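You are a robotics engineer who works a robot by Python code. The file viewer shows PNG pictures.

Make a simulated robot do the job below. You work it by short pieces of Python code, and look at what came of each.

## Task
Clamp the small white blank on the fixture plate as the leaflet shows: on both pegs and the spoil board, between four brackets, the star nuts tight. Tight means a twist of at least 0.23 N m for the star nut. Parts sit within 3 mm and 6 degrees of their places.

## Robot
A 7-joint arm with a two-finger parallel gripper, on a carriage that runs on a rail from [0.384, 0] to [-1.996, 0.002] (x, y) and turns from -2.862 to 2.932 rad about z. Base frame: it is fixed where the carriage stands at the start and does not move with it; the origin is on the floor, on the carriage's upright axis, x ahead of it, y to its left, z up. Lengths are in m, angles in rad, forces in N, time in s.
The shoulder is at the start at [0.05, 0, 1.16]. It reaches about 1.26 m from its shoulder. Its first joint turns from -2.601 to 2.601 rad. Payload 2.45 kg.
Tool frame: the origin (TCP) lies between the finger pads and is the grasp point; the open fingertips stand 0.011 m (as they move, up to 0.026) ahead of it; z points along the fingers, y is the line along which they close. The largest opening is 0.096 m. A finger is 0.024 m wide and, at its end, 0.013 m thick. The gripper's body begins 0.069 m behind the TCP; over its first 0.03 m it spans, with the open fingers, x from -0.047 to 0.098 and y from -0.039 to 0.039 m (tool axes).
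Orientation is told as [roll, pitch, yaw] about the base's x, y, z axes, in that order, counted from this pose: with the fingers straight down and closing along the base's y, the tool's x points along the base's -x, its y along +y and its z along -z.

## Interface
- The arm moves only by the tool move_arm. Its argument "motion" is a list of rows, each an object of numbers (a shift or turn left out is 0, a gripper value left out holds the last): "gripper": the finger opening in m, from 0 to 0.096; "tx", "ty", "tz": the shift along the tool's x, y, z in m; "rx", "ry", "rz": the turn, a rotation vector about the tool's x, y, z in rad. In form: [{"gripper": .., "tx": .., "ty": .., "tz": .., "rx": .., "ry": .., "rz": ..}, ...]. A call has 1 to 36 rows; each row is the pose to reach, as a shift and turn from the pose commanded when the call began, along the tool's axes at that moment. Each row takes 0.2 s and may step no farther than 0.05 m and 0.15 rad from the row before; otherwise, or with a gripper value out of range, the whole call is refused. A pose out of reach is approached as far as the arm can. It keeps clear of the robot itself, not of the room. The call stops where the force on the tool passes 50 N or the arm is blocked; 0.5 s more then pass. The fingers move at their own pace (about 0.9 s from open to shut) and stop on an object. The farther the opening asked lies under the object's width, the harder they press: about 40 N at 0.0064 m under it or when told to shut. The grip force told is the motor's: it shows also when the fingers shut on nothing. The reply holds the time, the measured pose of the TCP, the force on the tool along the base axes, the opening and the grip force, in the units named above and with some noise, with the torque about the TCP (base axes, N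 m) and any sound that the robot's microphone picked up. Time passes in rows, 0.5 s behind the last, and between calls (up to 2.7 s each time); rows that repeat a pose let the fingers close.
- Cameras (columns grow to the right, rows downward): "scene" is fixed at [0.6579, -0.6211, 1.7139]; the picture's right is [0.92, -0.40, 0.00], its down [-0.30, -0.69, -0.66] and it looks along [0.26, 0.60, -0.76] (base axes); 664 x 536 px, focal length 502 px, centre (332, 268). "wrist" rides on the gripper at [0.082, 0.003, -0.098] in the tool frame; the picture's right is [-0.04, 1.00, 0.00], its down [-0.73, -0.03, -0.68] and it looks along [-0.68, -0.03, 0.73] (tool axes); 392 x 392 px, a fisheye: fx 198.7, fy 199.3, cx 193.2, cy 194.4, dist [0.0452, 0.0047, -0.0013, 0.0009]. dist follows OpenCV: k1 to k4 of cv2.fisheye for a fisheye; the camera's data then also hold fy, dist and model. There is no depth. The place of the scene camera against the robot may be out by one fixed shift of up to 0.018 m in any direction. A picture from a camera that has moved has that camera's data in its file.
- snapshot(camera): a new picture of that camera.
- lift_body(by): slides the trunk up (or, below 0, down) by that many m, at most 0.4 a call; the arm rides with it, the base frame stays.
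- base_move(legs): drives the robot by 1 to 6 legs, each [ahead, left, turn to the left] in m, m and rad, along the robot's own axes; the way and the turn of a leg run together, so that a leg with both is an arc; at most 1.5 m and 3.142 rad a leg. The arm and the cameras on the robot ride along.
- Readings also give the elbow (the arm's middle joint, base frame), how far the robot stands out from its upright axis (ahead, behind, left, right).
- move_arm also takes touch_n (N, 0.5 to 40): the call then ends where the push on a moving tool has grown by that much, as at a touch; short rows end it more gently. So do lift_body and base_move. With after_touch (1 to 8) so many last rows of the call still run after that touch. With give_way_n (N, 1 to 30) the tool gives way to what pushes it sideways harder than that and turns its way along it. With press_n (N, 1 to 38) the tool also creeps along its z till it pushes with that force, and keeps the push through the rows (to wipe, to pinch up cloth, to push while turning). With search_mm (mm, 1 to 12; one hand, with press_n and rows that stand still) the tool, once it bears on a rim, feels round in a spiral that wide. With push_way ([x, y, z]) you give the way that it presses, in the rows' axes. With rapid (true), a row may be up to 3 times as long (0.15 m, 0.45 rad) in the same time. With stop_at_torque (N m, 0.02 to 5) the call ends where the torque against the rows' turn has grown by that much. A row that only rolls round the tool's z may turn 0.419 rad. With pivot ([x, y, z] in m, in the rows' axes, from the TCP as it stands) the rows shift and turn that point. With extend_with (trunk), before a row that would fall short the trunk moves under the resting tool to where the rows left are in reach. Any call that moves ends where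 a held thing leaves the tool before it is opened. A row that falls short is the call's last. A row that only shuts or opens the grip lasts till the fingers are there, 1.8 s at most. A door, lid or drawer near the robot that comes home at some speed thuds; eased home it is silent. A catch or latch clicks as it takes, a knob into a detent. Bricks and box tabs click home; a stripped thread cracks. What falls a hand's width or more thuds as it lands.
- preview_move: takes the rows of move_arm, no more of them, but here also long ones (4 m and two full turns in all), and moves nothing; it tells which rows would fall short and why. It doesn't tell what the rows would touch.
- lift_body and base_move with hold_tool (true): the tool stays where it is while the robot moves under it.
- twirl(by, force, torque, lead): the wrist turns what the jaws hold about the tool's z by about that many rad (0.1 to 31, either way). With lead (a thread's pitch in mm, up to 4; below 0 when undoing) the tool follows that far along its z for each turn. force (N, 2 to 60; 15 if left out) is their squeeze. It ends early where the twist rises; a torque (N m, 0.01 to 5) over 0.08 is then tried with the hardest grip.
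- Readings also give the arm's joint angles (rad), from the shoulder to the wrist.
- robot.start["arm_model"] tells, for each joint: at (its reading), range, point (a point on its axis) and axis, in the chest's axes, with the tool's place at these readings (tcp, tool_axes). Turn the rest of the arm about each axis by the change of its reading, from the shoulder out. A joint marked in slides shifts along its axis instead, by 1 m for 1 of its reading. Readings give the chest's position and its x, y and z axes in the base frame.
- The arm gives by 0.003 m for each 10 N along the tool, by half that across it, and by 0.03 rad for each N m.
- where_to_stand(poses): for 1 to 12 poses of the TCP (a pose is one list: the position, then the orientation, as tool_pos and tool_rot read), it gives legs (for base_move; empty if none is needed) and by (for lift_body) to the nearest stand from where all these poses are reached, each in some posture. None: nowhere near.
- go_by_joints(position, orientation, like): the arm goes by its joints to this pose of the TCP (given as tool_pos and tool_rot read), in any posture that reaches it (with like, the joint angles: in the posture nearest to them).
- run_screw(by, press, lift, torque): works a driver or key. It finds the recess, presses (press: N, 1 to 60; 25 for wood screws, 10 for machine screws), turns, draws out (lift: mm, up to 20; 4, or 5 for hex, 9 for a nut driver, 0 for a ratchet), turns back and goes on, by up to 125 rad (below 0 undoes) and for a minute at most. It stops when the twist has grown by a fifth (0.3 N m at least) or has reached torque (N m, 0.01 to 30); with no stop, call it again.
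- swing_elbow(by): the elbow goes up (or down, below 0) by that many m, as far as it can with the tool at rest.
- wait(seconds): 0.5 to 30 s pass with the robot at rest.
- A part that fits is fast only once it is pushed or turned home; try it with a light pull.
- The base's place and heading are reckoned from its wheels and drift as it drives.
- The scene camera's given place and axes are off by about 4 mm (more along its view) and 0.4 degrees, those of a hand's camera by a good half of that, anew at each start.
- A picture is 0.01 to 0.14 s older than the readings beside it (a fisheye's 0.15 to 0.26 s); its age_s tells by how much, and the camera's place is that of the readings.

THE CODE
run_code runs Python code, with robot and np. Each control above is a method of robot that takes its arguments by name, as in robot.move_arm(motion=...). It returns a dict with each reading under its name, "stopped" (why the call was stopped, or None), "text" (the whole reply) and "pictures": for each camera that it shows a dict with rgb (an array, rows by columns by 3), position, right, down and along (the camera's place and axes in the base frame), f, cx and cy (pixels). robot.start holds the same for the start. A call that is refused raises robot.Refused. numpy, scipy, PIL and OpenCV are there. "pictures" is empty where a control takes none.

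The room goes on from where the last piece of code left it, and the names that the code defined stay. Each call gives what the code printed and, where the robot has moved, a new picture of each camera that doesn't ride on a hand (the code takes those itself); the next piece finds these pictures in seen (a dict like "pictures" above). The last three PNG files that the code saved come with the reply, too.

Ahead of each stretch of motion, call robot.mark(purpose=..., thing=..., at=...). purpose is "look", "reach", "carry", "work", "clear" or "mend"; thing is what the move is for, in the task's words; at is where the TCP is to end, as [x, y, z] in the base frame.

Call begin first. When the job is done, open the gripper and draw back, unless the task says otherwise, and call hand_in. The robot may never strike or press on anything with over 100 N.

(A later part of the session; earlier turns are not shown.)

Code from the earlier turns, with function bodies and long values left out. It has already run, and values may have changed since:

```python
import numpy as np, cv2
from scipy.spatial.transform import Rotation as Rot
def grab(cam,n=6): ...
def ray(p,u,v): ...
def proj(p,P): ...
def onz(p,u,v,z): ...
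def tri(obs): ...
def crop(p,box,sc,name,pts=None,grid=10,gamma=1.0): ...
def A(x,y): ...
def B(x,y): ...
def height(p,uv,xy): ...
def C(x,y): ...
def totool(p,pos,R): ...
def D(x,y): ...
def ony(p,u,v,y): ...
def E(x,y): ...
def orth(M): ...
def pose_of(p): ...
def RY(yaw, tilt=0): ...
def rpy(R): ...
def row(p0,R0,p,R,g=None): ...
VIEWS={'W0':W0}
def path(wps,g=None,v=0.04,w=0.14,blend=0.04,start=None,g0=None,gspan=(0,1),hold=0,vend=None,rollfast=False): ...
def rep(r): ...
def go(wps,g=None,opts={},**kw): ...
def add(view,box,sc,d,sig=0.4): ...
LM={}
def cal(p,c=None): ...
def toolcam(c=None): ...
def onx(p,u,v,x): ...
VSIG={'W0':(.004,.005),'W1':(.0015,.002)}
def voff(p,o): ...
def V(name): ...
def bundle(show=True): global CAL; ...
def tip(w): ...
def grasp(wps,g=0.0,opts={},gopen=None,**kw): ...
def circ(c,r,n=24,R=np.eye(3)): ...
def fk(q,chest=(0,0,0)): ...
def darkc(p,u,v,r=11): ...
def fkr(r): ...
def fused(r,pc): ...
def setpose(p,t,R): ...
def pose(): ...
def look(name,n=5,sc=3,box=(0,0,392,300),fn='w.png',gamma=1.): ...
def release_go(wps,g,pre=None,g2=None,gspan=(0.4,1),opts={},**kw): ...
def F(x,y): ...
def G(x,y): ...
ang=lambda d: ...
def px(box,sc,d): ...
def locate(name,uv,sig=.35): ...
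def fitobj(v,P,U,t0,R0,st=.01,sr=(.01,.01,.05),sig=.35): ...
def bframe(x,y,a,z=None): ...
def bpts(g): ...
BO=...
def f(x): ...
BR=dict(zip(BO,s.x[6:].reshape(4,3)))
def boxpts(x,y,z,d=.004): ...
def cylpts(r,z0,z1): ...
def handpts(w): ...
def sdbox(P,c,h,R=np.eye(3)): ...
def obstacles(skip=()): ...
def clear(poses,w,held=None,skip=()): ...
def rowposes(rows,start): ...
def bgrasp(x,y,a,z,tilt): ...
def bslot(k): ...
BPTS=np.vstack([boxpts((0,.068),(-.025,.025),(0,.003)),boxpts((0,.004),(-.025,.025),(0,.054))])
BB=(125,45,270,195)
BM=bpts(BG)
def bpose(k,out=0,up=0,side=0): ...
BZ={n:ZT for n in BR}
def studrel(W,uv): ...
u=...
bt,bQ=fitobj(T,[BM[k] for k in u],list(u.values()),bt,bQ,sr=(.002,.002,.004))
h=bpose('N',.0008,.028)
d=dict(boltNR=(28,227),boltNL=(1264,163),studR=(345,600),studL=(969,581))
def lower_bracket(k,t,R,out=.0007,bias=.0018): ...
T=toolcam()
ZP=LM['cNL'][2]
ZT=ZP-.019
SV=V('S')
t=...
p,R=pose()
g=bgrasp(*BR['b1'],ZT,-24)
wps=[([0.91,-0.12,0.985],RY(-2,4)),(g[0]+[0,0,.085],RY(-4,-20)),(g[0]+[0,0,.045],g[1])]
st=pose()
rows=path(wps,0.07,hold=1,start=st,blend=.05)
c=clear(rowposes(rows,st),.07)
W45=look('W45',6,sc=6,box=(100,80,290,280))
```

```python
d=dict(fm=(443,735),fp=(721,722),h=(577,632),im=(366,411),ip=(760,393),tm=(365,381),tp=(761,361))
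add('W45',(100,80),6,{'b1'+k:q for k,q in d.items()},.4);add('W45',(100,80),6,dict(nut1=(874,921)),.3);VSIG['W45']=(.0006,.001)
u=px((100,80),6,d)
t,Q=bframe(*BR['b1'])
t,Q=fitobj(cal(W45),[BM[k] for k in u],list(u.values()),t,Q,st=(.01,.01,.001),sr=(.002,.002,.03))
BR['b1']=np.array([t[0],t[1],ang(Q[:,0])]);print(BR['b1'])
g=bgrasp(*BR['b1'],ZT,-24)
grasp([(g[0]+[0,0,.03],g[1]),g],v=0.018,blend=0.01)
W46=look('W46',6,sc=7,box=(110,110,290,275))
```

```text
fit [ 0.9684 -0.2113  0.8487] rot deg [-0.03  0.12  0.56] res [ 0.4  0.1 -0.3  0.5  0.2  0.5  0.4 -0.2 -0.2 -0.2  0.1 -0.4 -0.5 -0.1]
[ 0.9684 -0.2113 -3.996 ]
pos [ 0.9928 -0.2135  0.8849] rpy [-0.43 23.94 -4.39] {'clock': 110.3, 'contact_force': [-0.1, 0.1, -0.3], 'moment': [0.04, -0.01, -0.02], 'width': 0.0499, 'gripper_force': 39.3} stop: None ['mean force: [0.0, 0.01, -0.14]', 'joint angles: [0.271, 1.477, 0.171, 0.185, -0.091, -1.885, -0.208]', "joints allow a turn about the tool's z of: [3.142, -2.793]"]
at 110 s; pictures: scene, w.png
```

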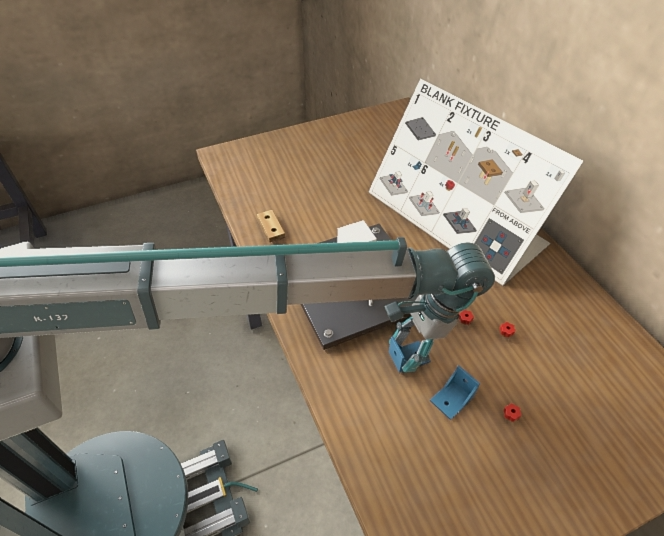

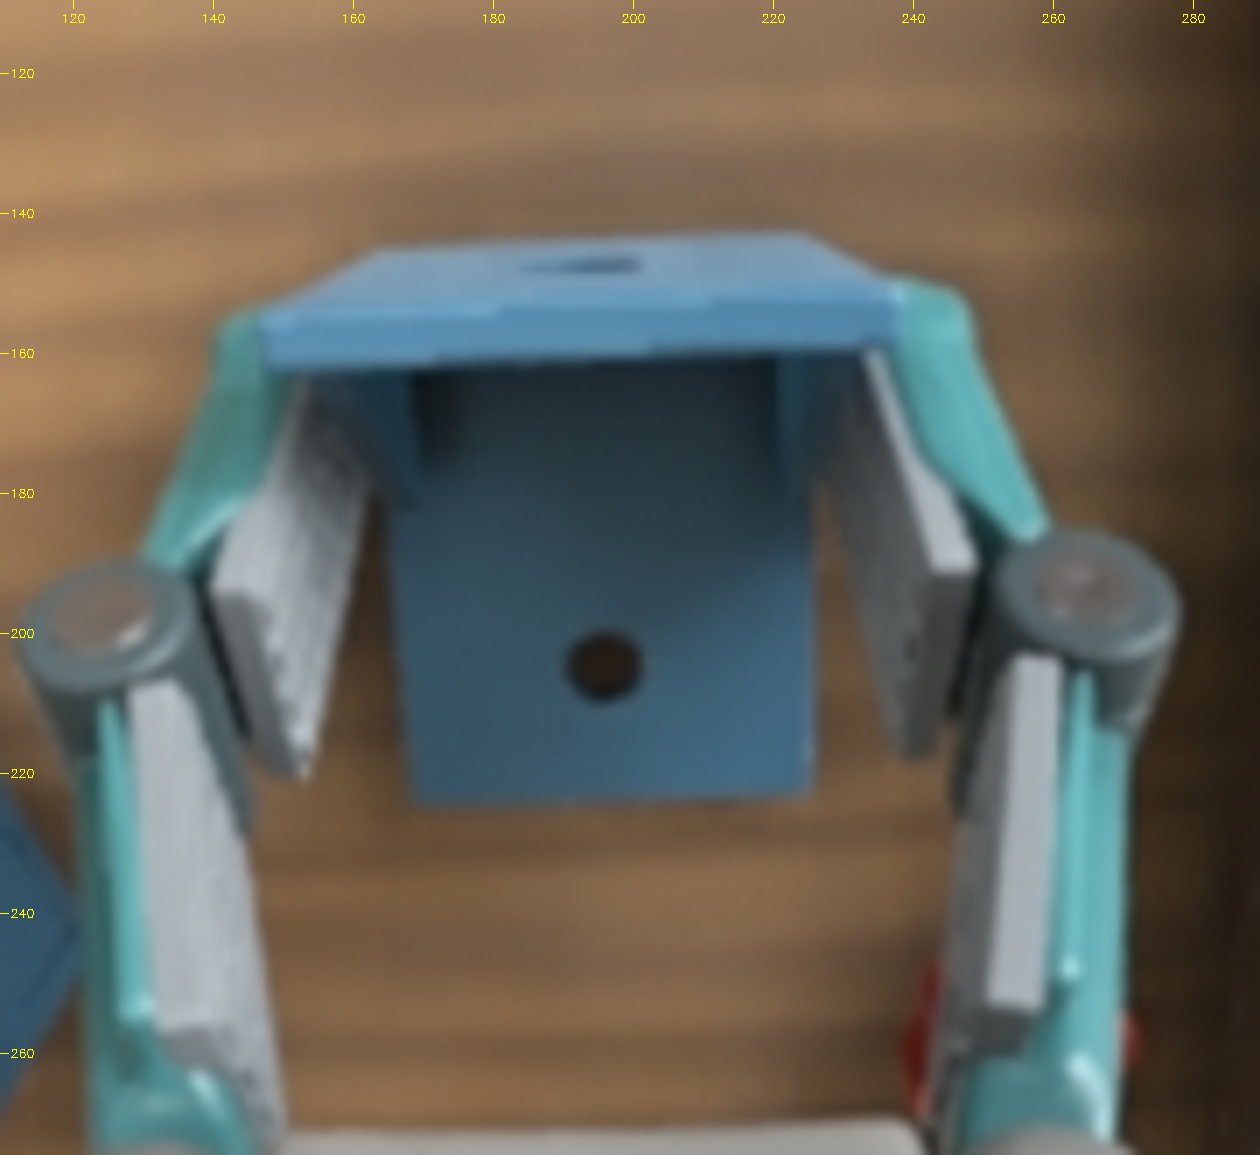

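```python
p,R=pose_of(W46);t,Q=bframe(*BR['b1'])
u=px((110,110),7,dict(fm=(409,809),fp=(814,795),h=(604,666),im=(266,371),ip=(898,347),tm=(261,322),tp=(900,291),bm=(375,251),bp=(803,232)))
bt,bQ=fitobj(T,[BM[k] for k in u],list(u.values()),R.T@(t-p),R.T@Q,sr=(.004,.004,.008))
held=bt+BPTS@bQ.T
h=bpose('F',.008,.038)
robot.mark(purpose='carry',thing='third bracket',at=list(map(float,bpose('F')[0])))
wps=[(p+[0.012,0.0,.068],None),(h[0]+[.035,-.10,.008],h[1]),(h[0]+[.03,0,.005],h[1]),h]
st=pose();rows=path(wps,None,hold=2,start=st,blend=.05,v=.035);c=clear(rowposes(rows,st)[1:],.05,held,skip=('b1',));print(len(rows),c)
pv=robot.preview_move(motion=rows)['text'];print(pv)
assert c[0][1]>5 and pv.startswith('every row')
rep(robot.move_arm(motion=rows))
W47=look('W47',6,sc=4,box=(30,70,360,310))
```

```text
fit [ 0.0076 -0.0004  0.0433] rot deg [-0.13  0.18  0.25] res [ 0.8 -0.6 -0.8 -0.4  0.2  0.1 -0.4 -0.2  0.4 -0.4 -0.4 -0.3  0.2  0.3 -0.4  0.8  0.5  0.9]
13 [('blank', 9.4, 9), ('b4g-10', 13.1, 9), ('b4u', 13.1, 9), ('b4g-11', 14.8, 9), ('studF', 16.2, 9)]
every row is in reach
pos [1.0465 0.0002 0.9407] rpy [-0.03 23.58 -0.33] {'clock': 113.1, 'contact_force': [0.0, -0.1, -2.9], 'moment': [0.0, -0.04, -0.03], 'width': 0.0499, 'gripper_force': 39.8} stop: None ['mean force: [-0.33, 0.1, -2.57]', 'joint angles: [-0.002, 1.546, 0.182, 0.194, 0.002, -1.958, 0.005]', "joints allow a turn about the tool's z of: [2.967, -2.967]"]
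at 113 s; pictures: scene, w.png
```

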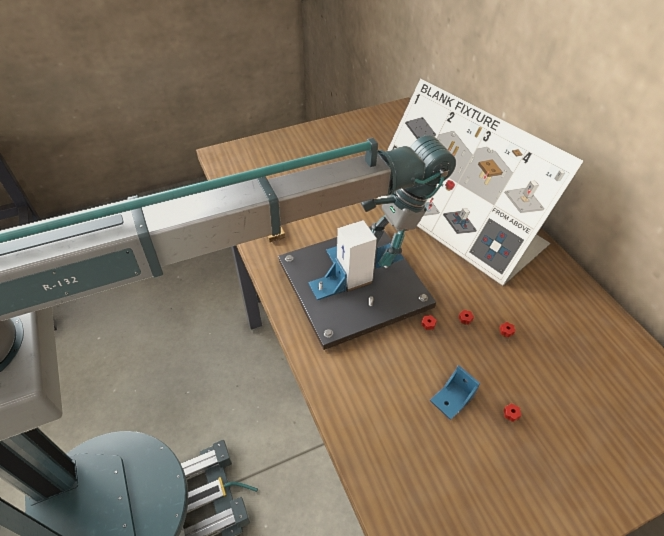

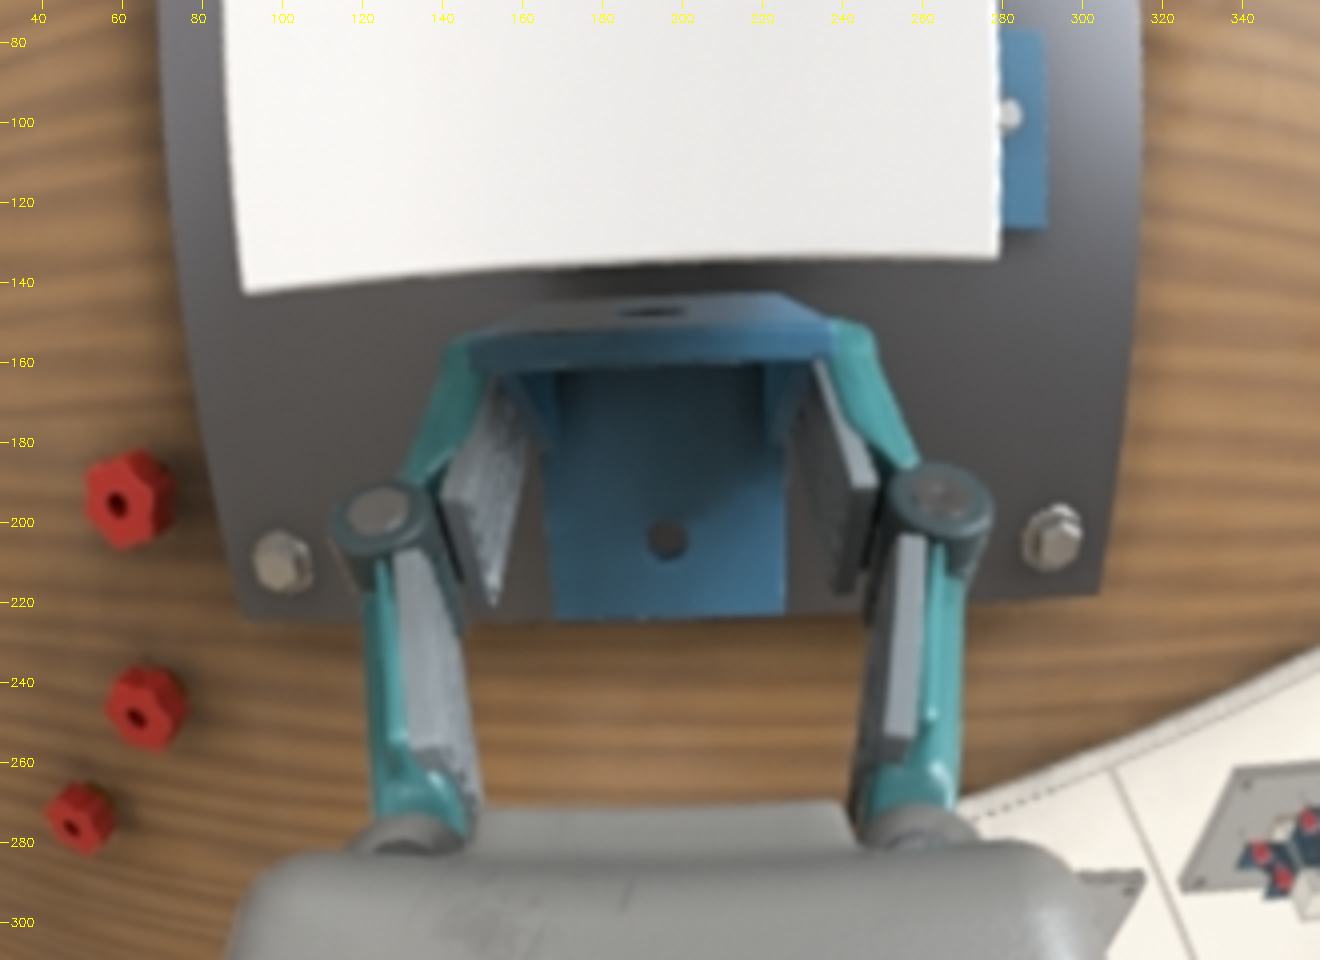

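```python
d=dict(boltFR=(276,569),boltFL=(1058,542),studL=(1009,117),cFR=(244,620),cFL=(1098,593),nut1=(117,503),nut2=(136,717),nut3=(72,828))
add('W47',(30,70),4,d,.35);VSIG['W47']=(.0006,.001)
bundle(('stud','nut','cNL'));T=toolcam();ZP=LM['cNL'][2];ZT=ZP-.019
bt,bQ=fitobj(T,[BM[k] for k in u],list(u.values()),bt,bQ,sr=(.002,.002,.004))
t,R=locate('W47',px((30,70),4,d))
print('blank top corners',[onz(V('W47'),*q,ZP+.14) for q in px((30,70),4,dict(a=(243,294),b=(1000,259))).values()])
print('hole',t+R@(bt+bQ@[.05,0,0]),'bracket rot',Rot.from_matrix(R@bQ).as_euler('xyz',degrees=True))
h=bpose('F',.0015,.029)
go([h],v=0.006,start=(t,R),hold=2)
W48=look('W48',6,sc=4,box=(30,70,360,310))
```

```text
cal [ 1.3 -1.4 -1.6 -1.9  1.6 -2.3 -4.6 -4.6  6.3 -3.5  2.8 -5.2] 
sd [0.4 0.2 0.9 1.  1.3 1.3 2.8 2.1 3.4 2.7 3.1 1.5] rms 0.7350074673661072
cNL [0.8537 0.1294 0.8685] [0.4 0.6 0.9] maxerr 0.2
nut1 [ 1.074  -0.1672  0.8695] [0.5 0.5 1. ] maxerr 0.3
nut2 [ 1.1526 -0.1872  0.869 ] [0.7 0.8 1. ] maxerr 0.4
nut3 [ 1.2119 -0.247   0.8693] [0.8 0.8 1. ] maxerr 0.3
studF [ 1.0632 -0.0011  0.8925] [0.3 0.3 0.9] maxerr 0.6
studL [0.9839 0.0787 0.8927] [0.3 0.3 0.9] maxerr 0.8
studN [ 0.9037 -0.0012  0.8926] [0.3 0.4 0.9] maxerr 0.6
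studR [ 0.9835 -0.081   0.8926] [0.3 0.4 0.9] maxerr 0.6
fit [ 0.0074 -0.0005  0.0421] rot deg [-0.03  0.01  0.02] res [ 0.8 -0.7 -0.8 -0.5  0.2  0.1 -0.5 -0.1  0.4 -0.4 -0.4 -0.3  0.2  0.3 -0.4  0.8  0.5  0.9]
locate [ 1.0476 -0.      0.941 ] [ 0.04 23.55 -0.24] shift mm [ 1.  -0.3  0.4] res [-0.2 -0.2  0.1  0.6 -0.2 -0.7  0.2  0.  -0.2  0.2  0.2  0.1  0.3  0.1  0.1  0. ]
blank top corners [array([ 1.0124, -0.0309,  1.0085]), array([1.0125, 0.0268, 1.0085])]
hole [ 1.074  -0.0002  0.9056] bracket rot [ 0.2661 -0.2061  0.2352]
pos [ 1.037  -0.0015  0.9341] rpy [-0.44 23.75 -0.94] {'clock': 114.3, 'contact_force': [0.4, 0.5, -2.9], 'moment': [0.0, 0.01, 0.02], 'width': 0.0499, 'gripper_force': 39.2} stop: None ['mean force: [-0.48, -0.26, -2.82]', 'joint angles: [0.0, 1.538, 0.178, 0.188, -0.002, -1.953, 0.014]', "joints allow a turn about the tool's z of: [2.967, -2.967]"]
at 114 s; pictures: scene, w.png
```

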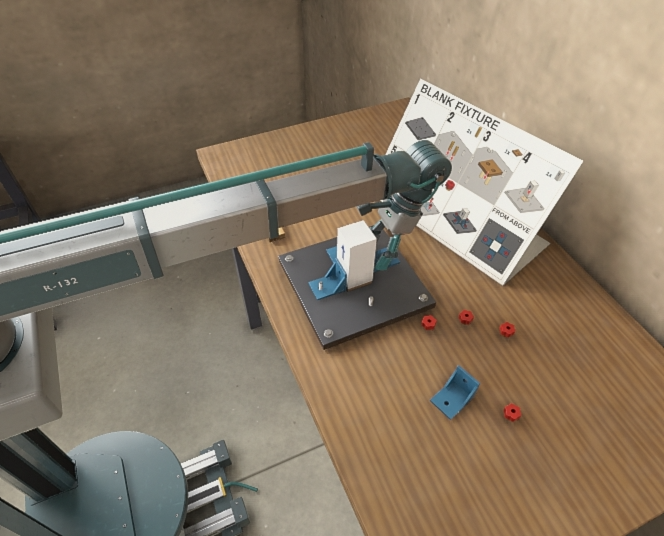

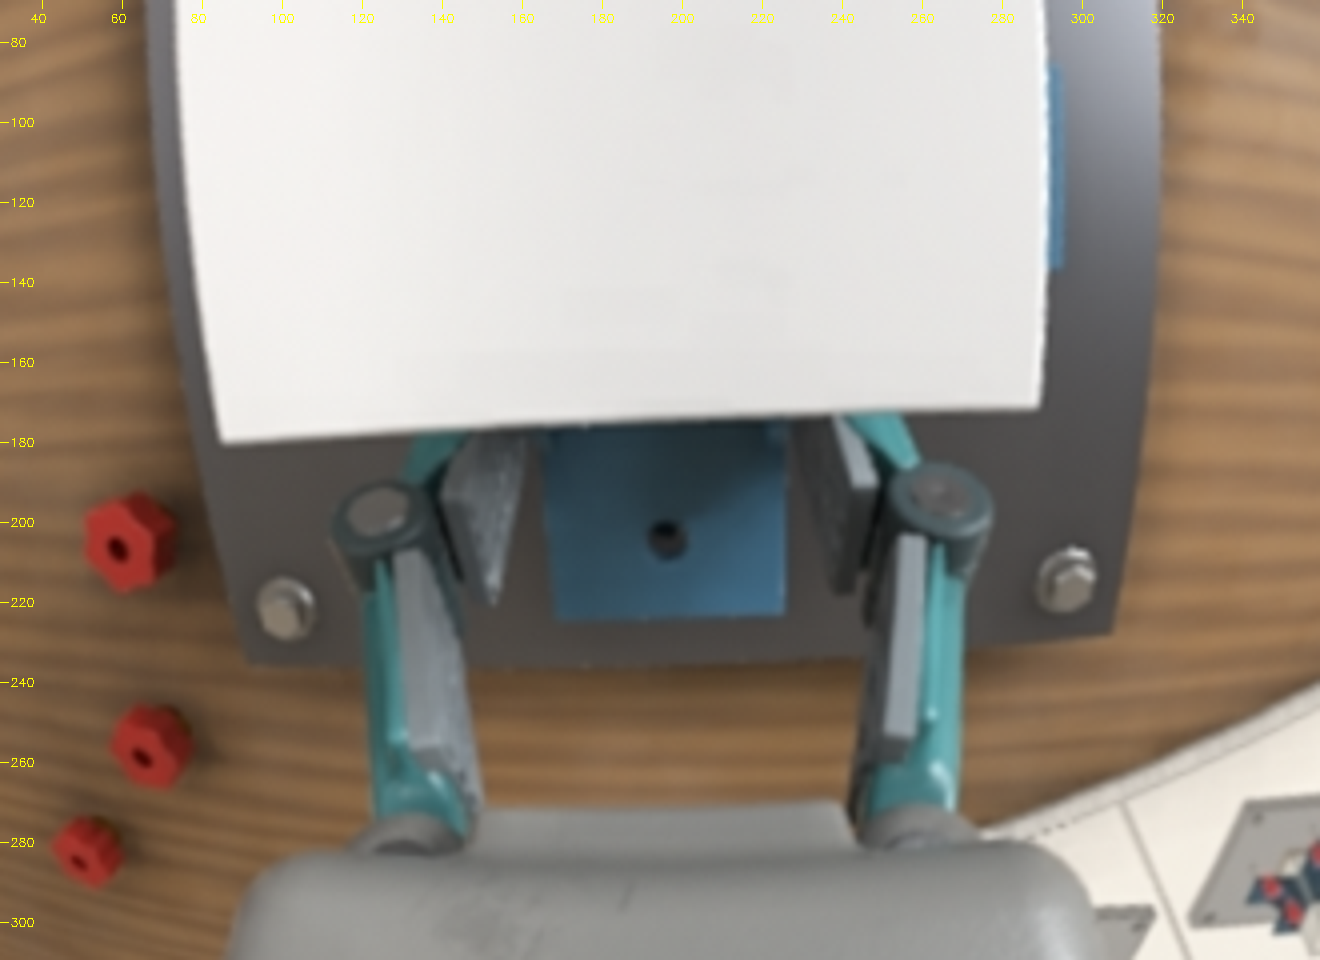

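```python
d=dict(boltFR=(279,617),boltFL=(1074,585),cFR=(247,665),cFL=(1113,633),nut1=(118,549),nut2=(142,758),nut3=(79,862))
add('W48',(30,70),4,d,.35);VSIG['W48']=(.0006,.001)
t,R=locate('W48',px((30,70),4,d));print('cam above blank',V('W48')['position'][2]-ZP-.14)
def lower_bracket(k,t,R,out=.0007,bias=.0016):
    hl=bt+bQ@[.05,0,0];hole=t+R@hl;a=np.radians(bslot(k)[2]);o=np.array([np.cos(a),np.sin(a),0])
    e=Rot.from_matrix(R@bQ).as_euler('xyz',degrees=True);dy=(bslot(k)[2]-e[2]+180)%360-180
    R2=Rot.from_euler('z',dy*.7,degrees=True).as_matrix()@R
    dl=LM['stud'+k]+o*out-(t+R2@hl);dl[2]=0;H=hole[2]-ZP
    print('hole',hole,'shift',dl,'height',H,'rot',e)
    rows=[row(t,R,t+dl+[0,0,-.0005],R2),row(t,R,t+dl+[0,0,-.001],R2)]
    for z in np.arange(H-.004,-.0075,-.004):
        rows.append(row(t,R,t+dl+o*bias*np.clip((.021-z)/.005,0,1)+[0,0,z-H],R2))
    r=rep(robot.move_arm(motion=rows,touch_n=8));print('left to go',pose()[0][2]-(t[2]-H));return r
lower_bracket('F',t,R,out=.0004)
W49=look('W49',4,sc=4,box=(30,70,360,310))
S8=grab('scene',4);crop(S8,(300,170,440,320),7,'a.png')
```

```text
locate [ 1.0378 -0.001   0.9328] [-0.37 23.75 -0.97] shift mm [ 0.9  0.4 -1.2] res [-0.3 -0.4 -0.   0.4  0.3 -0.1 -0.1  0.1 -0.1 -0.3  0.1 -0.   0.2  0.3]
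cam above blank 0.049308949368565336
hole [ 1.0641 -0.0016  0.8973] shift [-0.0005  0.0005  0.    ] height 0.028812957794699612 rot [-0.112   0.0022 -0.3307]
pos [ 1.0367 -0.0002  0.9043] rpy [-0.45 24.29 -0.82] {'clock': 117.2, 'contact_force': [-0.4, 0.9, 0.8], 'moment': [0.02, 0.06, -0.03], 'width': 0.0499, 'gripper_force': 39.8} stop: stopped in row 11: the force on the tool changed by as much as was asked; the commanded pose now lies on the row's line, as far along as the tool got ['joint angles: [-0.002, 1.501, 0.18, 0.19, -0.002, -1.925, 0.012]', "joints allow a turn about the tool's z of: [2.967, -2.967]", "stopped in row 11: the force on the tool changed by as much as was asked; the commanded pose now lies on the row's line, as far along as the tool got"]
left to go 0.00032091714919701975
at 117 s; pictures: scene, w.png, a.png
```

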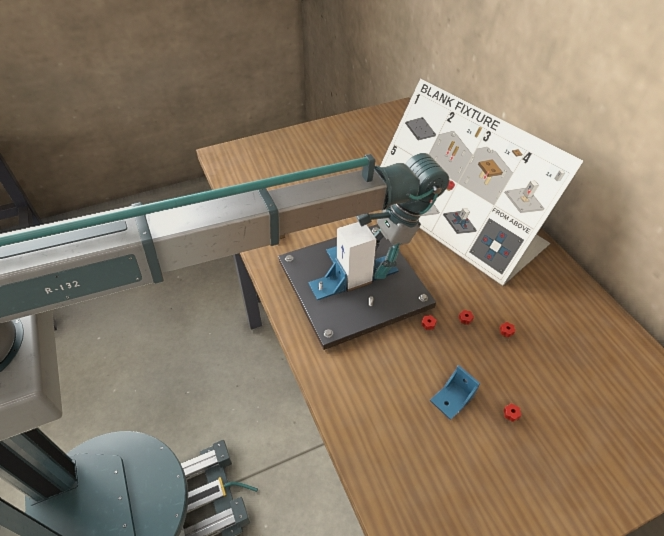

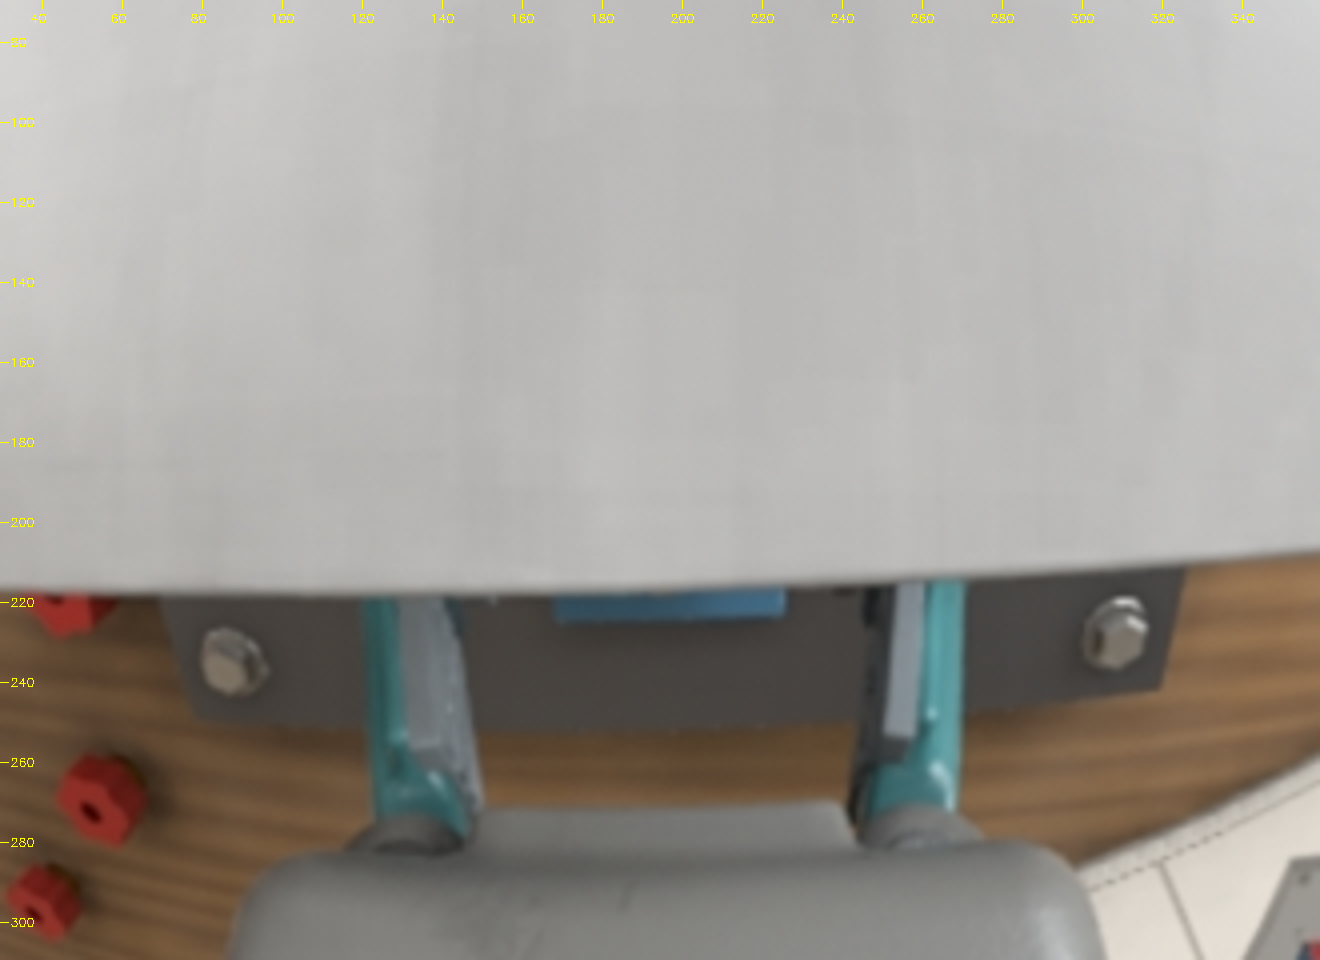

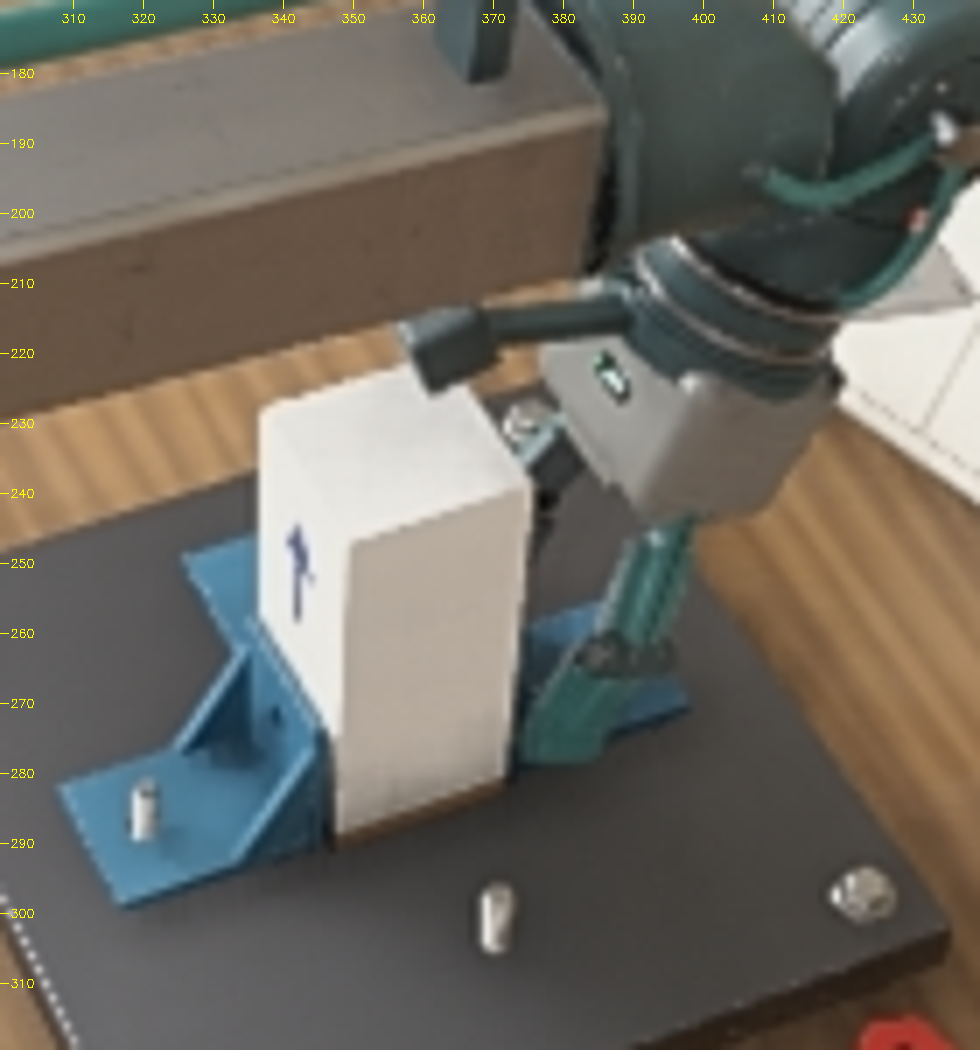

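```python
p,R=pose();BR['b1']=np.array(bslot('F'))
for n in('b1','b2','b4'):BZ[n]=ZP
BZ['b3']=ZT
_obs=obstacles
def obstacles(skip=()):
    O=_obs(skip);O['blank']=([0.9835,-0.0018,ZP+.07],[.029,.029,.07],np.eye(3));O['plate']=([.9836,-.001,ZP-.009],[.13,.13,.009],np.eye(3));return O
robot.mark(purpose='clear',thing='third bracket',at=list(map(float,p+[.025,0,.06])))
rows=[row(p,R,p,R,0.066)]+path([(p+[.025,0,.06],RY(0,-21))],v=0.03,start=(p,R))
rep(robot.move_arm(motion=rows))
W50=look('W50',4,sc=4,box=(30,30,360,270),fn='w1.png')
g=bgrasp(*BR['b3'],ZT-.001,21)
robot.mark(purpose='reach',thing='fourth bracket',at=list(map(float,g[0])))
wps=[([1.07,-0.11,0.985],RY(4,-8)),(g[0]+[0,0,.085],RY(16,19)),(g[0]+[0,0,.045],g[1])]
st=pose();rows=path(wps,0.07,hold=1,start=st,blend=.05);c=clear(rowposes(rows,st),.07);print(len(rows),c)
assert c[0][1]>10
rep(robot.move_arm(motion=rows))
W51=look('W51',6,sc=8,box=BB)
```

```text
pos [1.0631 0.0004 0.9644] rpy [ 0.1  20.7   0.15] {'clock': 119.2, 'contact_force': [0.1, -0.7, 0.0], 'moment': [0.02, 0.03, 0.03], 'width': 0.0655, 'gripper_force': 0.0} stop: None ['joint angles: [-0.002, 1.58, 0.185, 0.197, 0.002, -1.941, -0.002]', "joints allow a turn about the tool's z of: [2.967, -2.967]"]
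12 [('b3u', 14.4, 10), ('b3g10', 20.8, 10), ('b3g-10', 20.8, 10), ('b3g11', 29.0, 10), ('b3g-11', 29.0, 10)]
pos [ 1.0401 -0.3227  0.931 ] rpy [ -0.23 -20.81  17.47] {'clock': 122.1, 'contact_force': [0.0, -0.8, -0.4], 'moment': [0.02, 0.0, 0.0], 'width': 0.0695, 'gripper_force': 0.1} stop: None ['joint angles: [0.475, 1.536, 0.141, 0.152, 0.262, -1.279, -0.824]', "joints allow a turn about the tool's z of: [3.84, -2.094]"]
at 122 s; pictures: scene, w1.png, w.png
```

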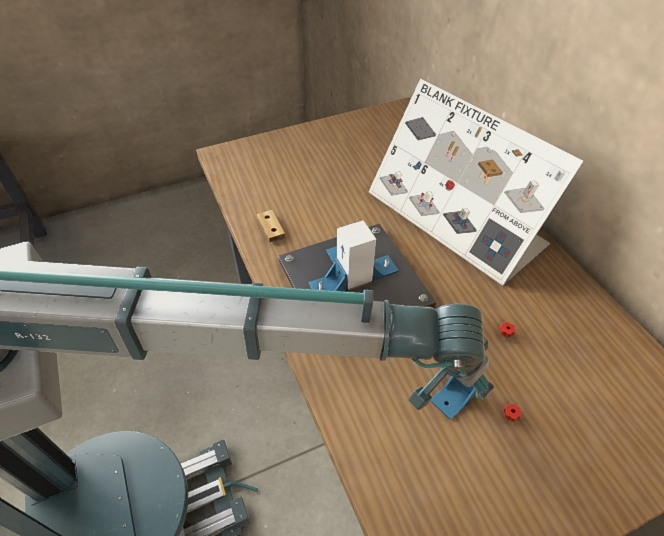

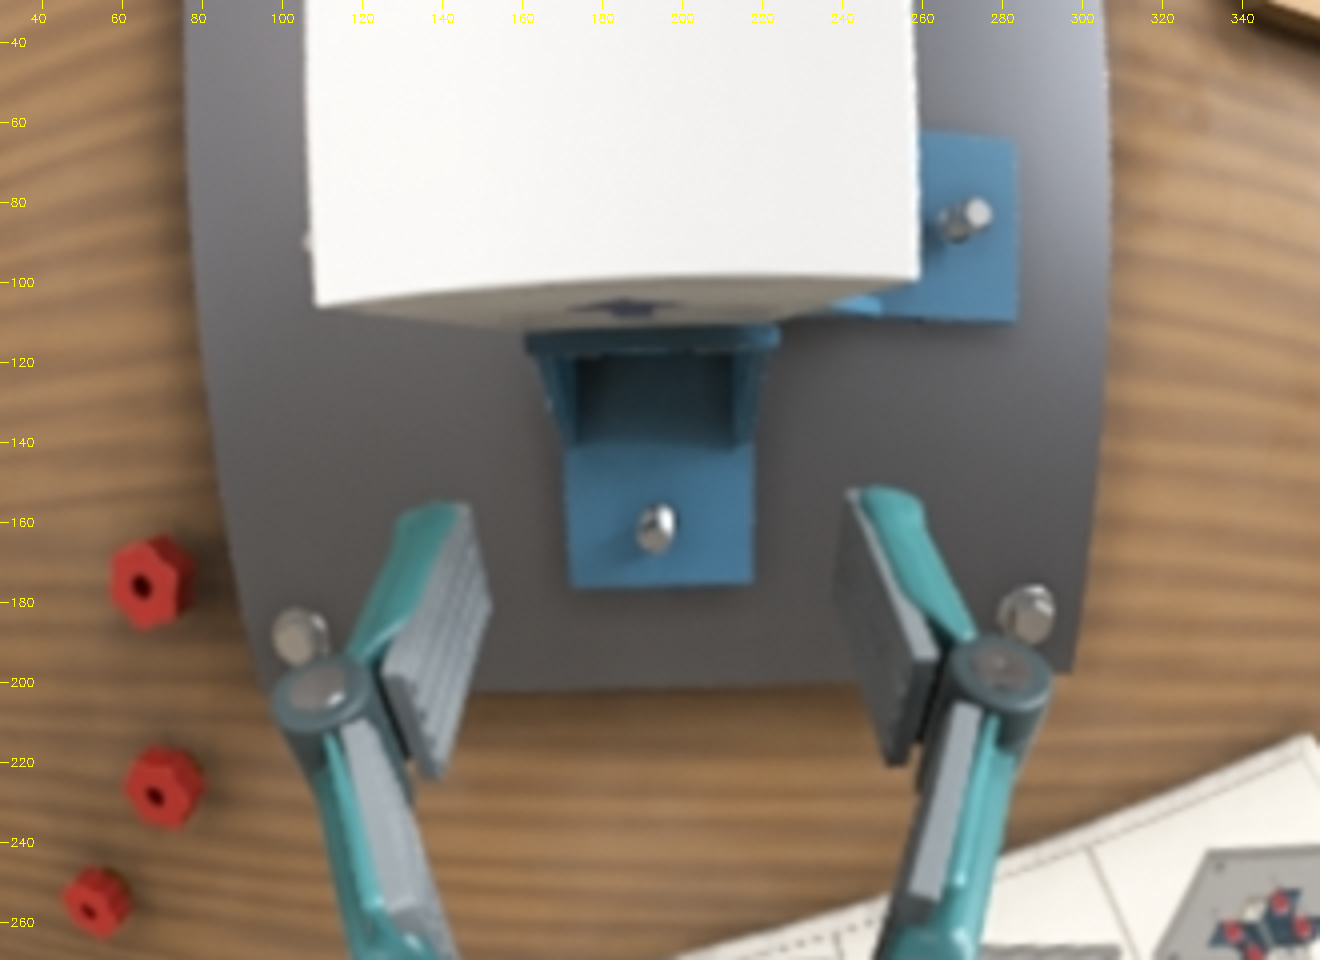

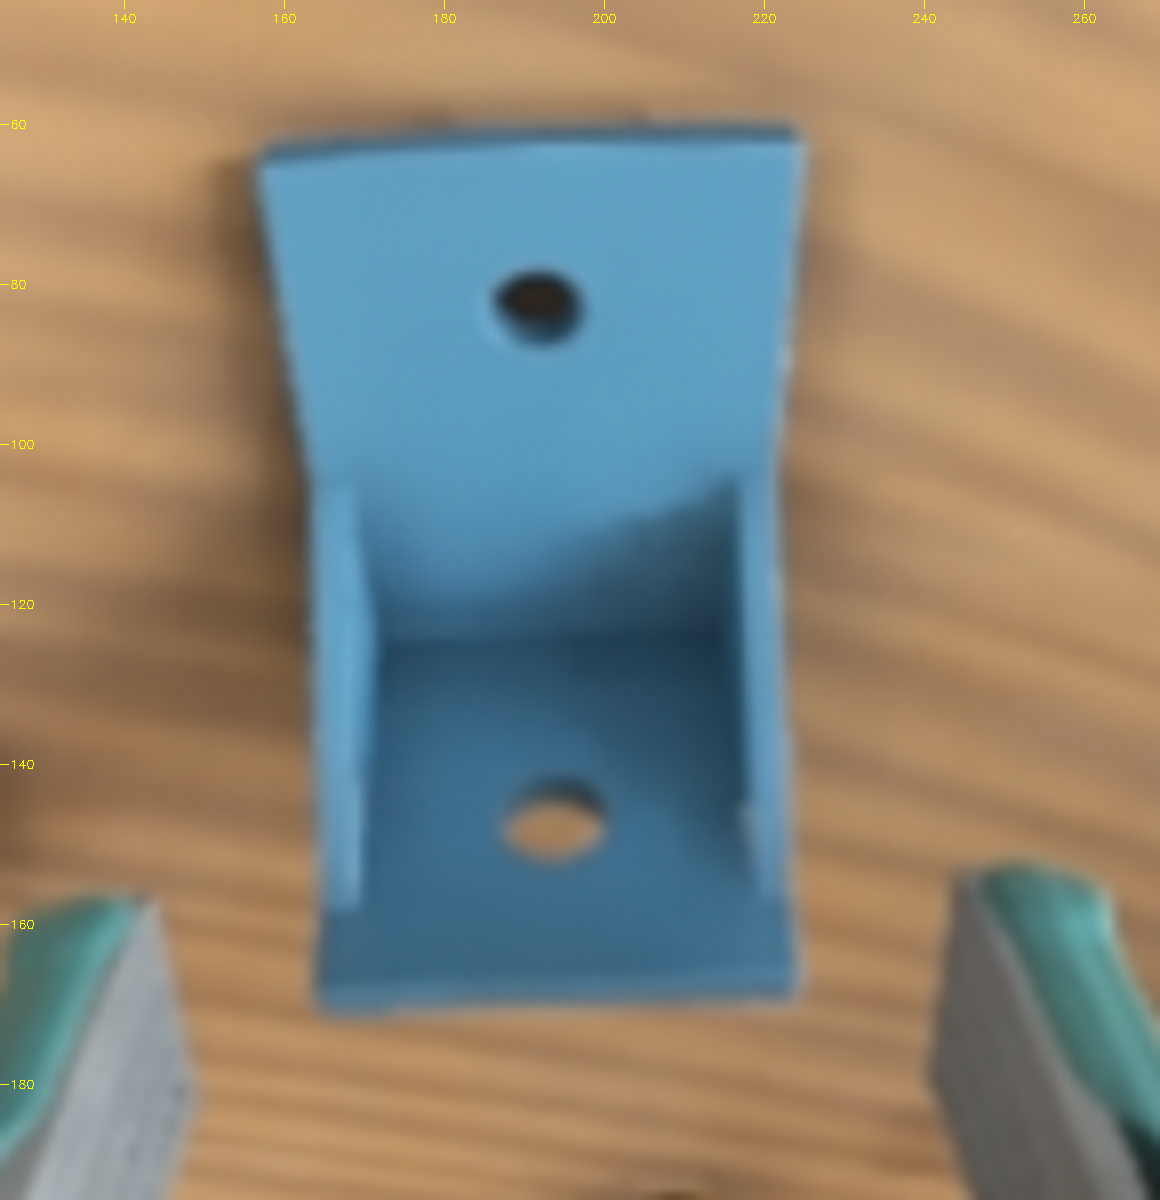

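```python
u=px(BB,8,dict(fp=(254,167),fm=(809,142),fbp=(261,146),fbm=(801,122),h=(537,310),ip=(314,988),im=(804,969),tp=(319,1017),tm=(799,998)))
t,Q=bframe(*BR['b3'])
t,Q=fitobj(cal(W51),[BM[k] for k in u],list(u.values()),t,Q,st=(.01,.01,.001),sr=(.002,.002,.03))
BR['b3']=np.array([t[0],t[1],ang(Q[:,0])]);print(BR['b3'])
g=bgrasp(*BR['b3'],ZT-.001,21)
grasp([(g[0]+[0,0,.03],g[1]),g],v=0.018,blend=0.01)
W52=look('W52',6,sc=6,box=(100,50,290,250))
```

```text
fit [ 1.0632 -0.316   0.849 ] rot deg [ 0.02 -0.01 -0.14] res [ 0.3 -0.4 -0.6  0.   0.1 -0.2 -0.3  0.2  0.  -0.3  0.2  0.3 -0.   1.   0.3 -0.6  0.1  0.1]
[   1.0632   -0.316  -162.6098]
pos [ 1.0403 -0.3234  0.884 ] rpy [  0.28 -21.14  17.36] {'clock': 124.6, 'contact_force': [-0.6, 0.4, -0.5], 'moment': [-0.05, 0.1, 0.0], 'width': 0.0497, 'gripper_force': 39.4} stop: None ['mean force: [0.11, 0.16, -0.12]', 'joint angles: [0.478, 1.473, 0.143, 0.154, 0.278, -1.222, -0.846]', "joints allow a turn about the tool's z of: [3.84, -2.094]"]
at 125 s; pictures: scene, w.png
```

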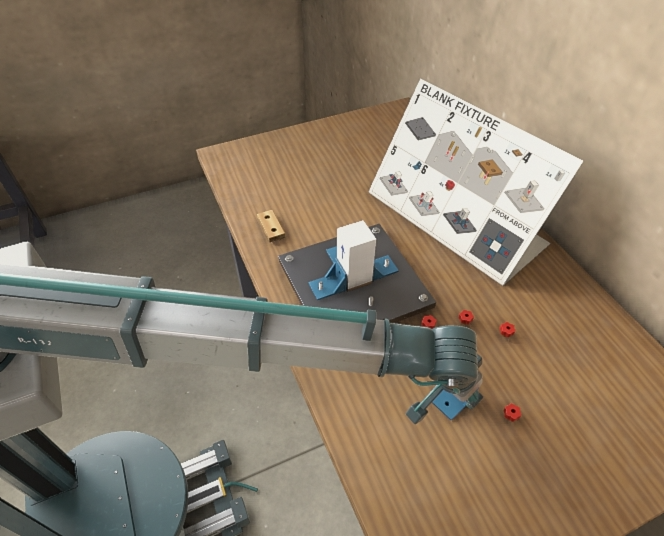

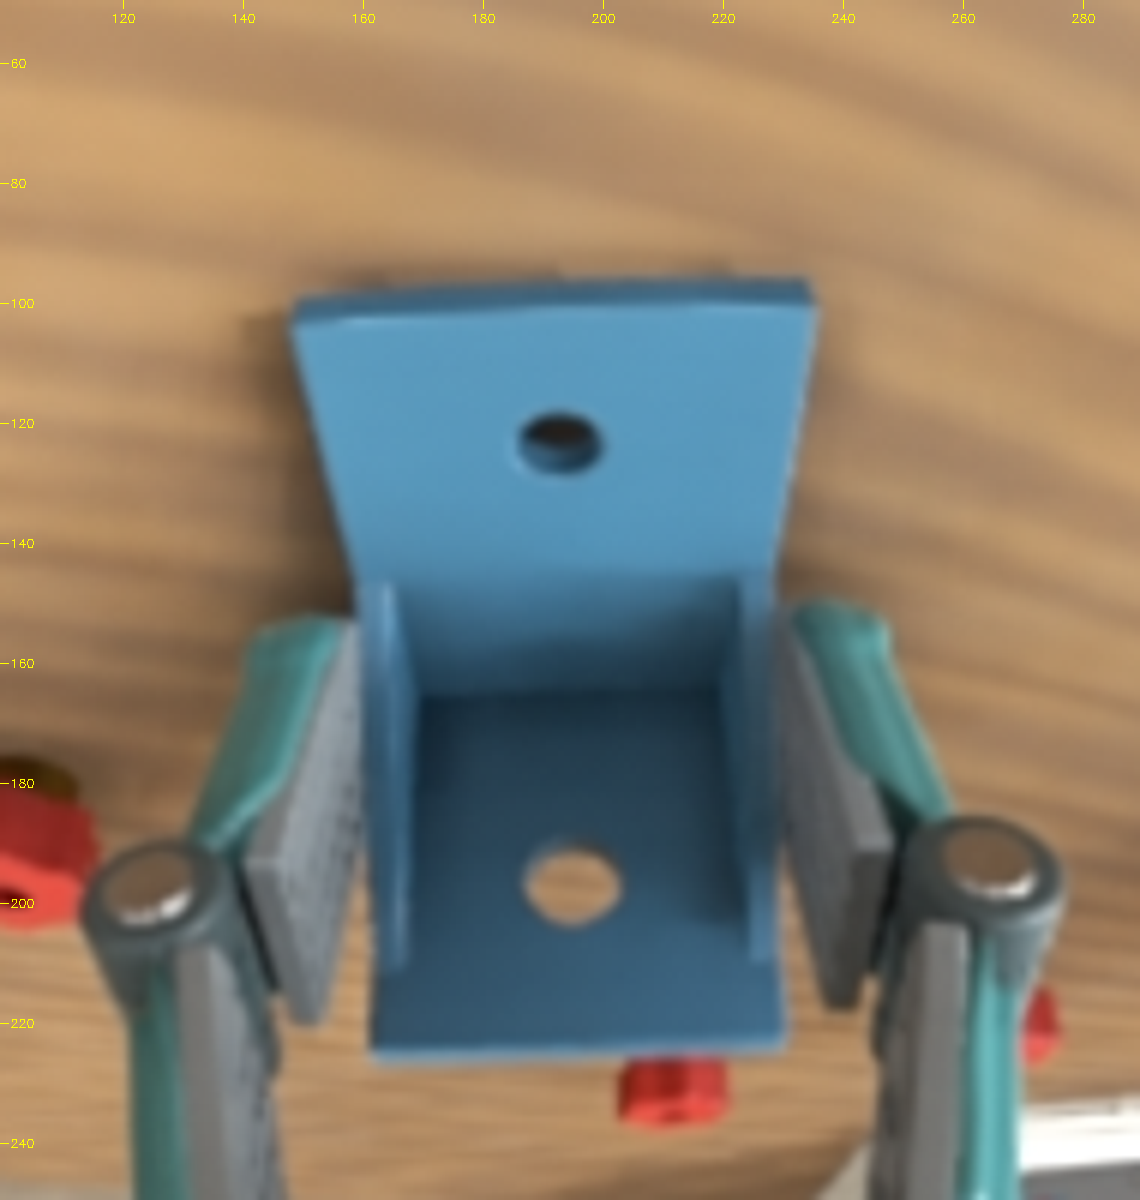

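```python
p,R=pose_of(W52);t,Q=bframe(*BR['b3'])
u=px((100,50),6,dict(fp=(288,324),fm=(821,305),fbp=(297,298),fbm=(811,278),h=(560,444),tp=(367,1067),tm=(788,1054),ip=(368,1048),im=(790,1034)))
bt,bQ=fitobj(T,[BM[k] for k in u],list(u.values()),R.T@(t-p),R.T@Q,sr=(.004,.004,.008))
held=bt+BPTS@bQ.T
h=bpose('R',.007,.038)
robot.mark(purpose='carry',thing='fourth bracket',at=list(map(float,bpose('R')[0])))
wps=[(p+[-0.006,0.005,.07],RY(24,21)),(h[0]+[0,-.045,.012],h[1]),h]
st=pose();rows=path(wps,None,hold=2,start=st,blend=.05,v=.035);c=clear(rowposes(rows,st)[1:],.05,held,skip=('b3',));print(len(rows),c)
assert c[0][1]>5
rep(robot.move_arm(motion=rows))
W53=look('W53',6,sc=4,box=(30,30,360,270))
crop(W51,(60,110,150,200),10,'a.png');crop(W52,(65,160,125,215),12,'b.png')
```

```text
fit [-0.01   -0.0005  0.0402] rot deg [ 0.01  0.1  -0.37] res [ 0.2 -0.3 -0.3 -0.1 -0.4 -0.1  0.3  0.2 -0.2 -0.1  1.1 -0.8 -0.5 -0.6 -0.1  0.7 -0.   1. ]
16 [('blank', 7.2, 12), ('b2u', 12.7, 12), ('b2g10', 12.7, 12), ('b1u', 12.9, 12), ('b1g-10', 12.9, 12)]
pos [ 0.9815 -0.0624  0.94  ] rpy [  0.28 -20.77  90.36] {'clock': 127.9, 'contact_force': [-0.4, -0.2, -2.4], 'moment': [-0.03, -0.01, 0.02], 'width': 0.0497, 'gripper_force': 39.0} stop: None ['mean force: [-0.15, 0.43, -2.86]', 'joint angles: [0.199, 1.546, 0.115, 0.124, 0.354, -1.625, -1.773]', "joints allow a turn about the tool's z of: [4.712, -1.222]"]
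at 128 s; pictures: scene, w.png, a.png, b.png
```

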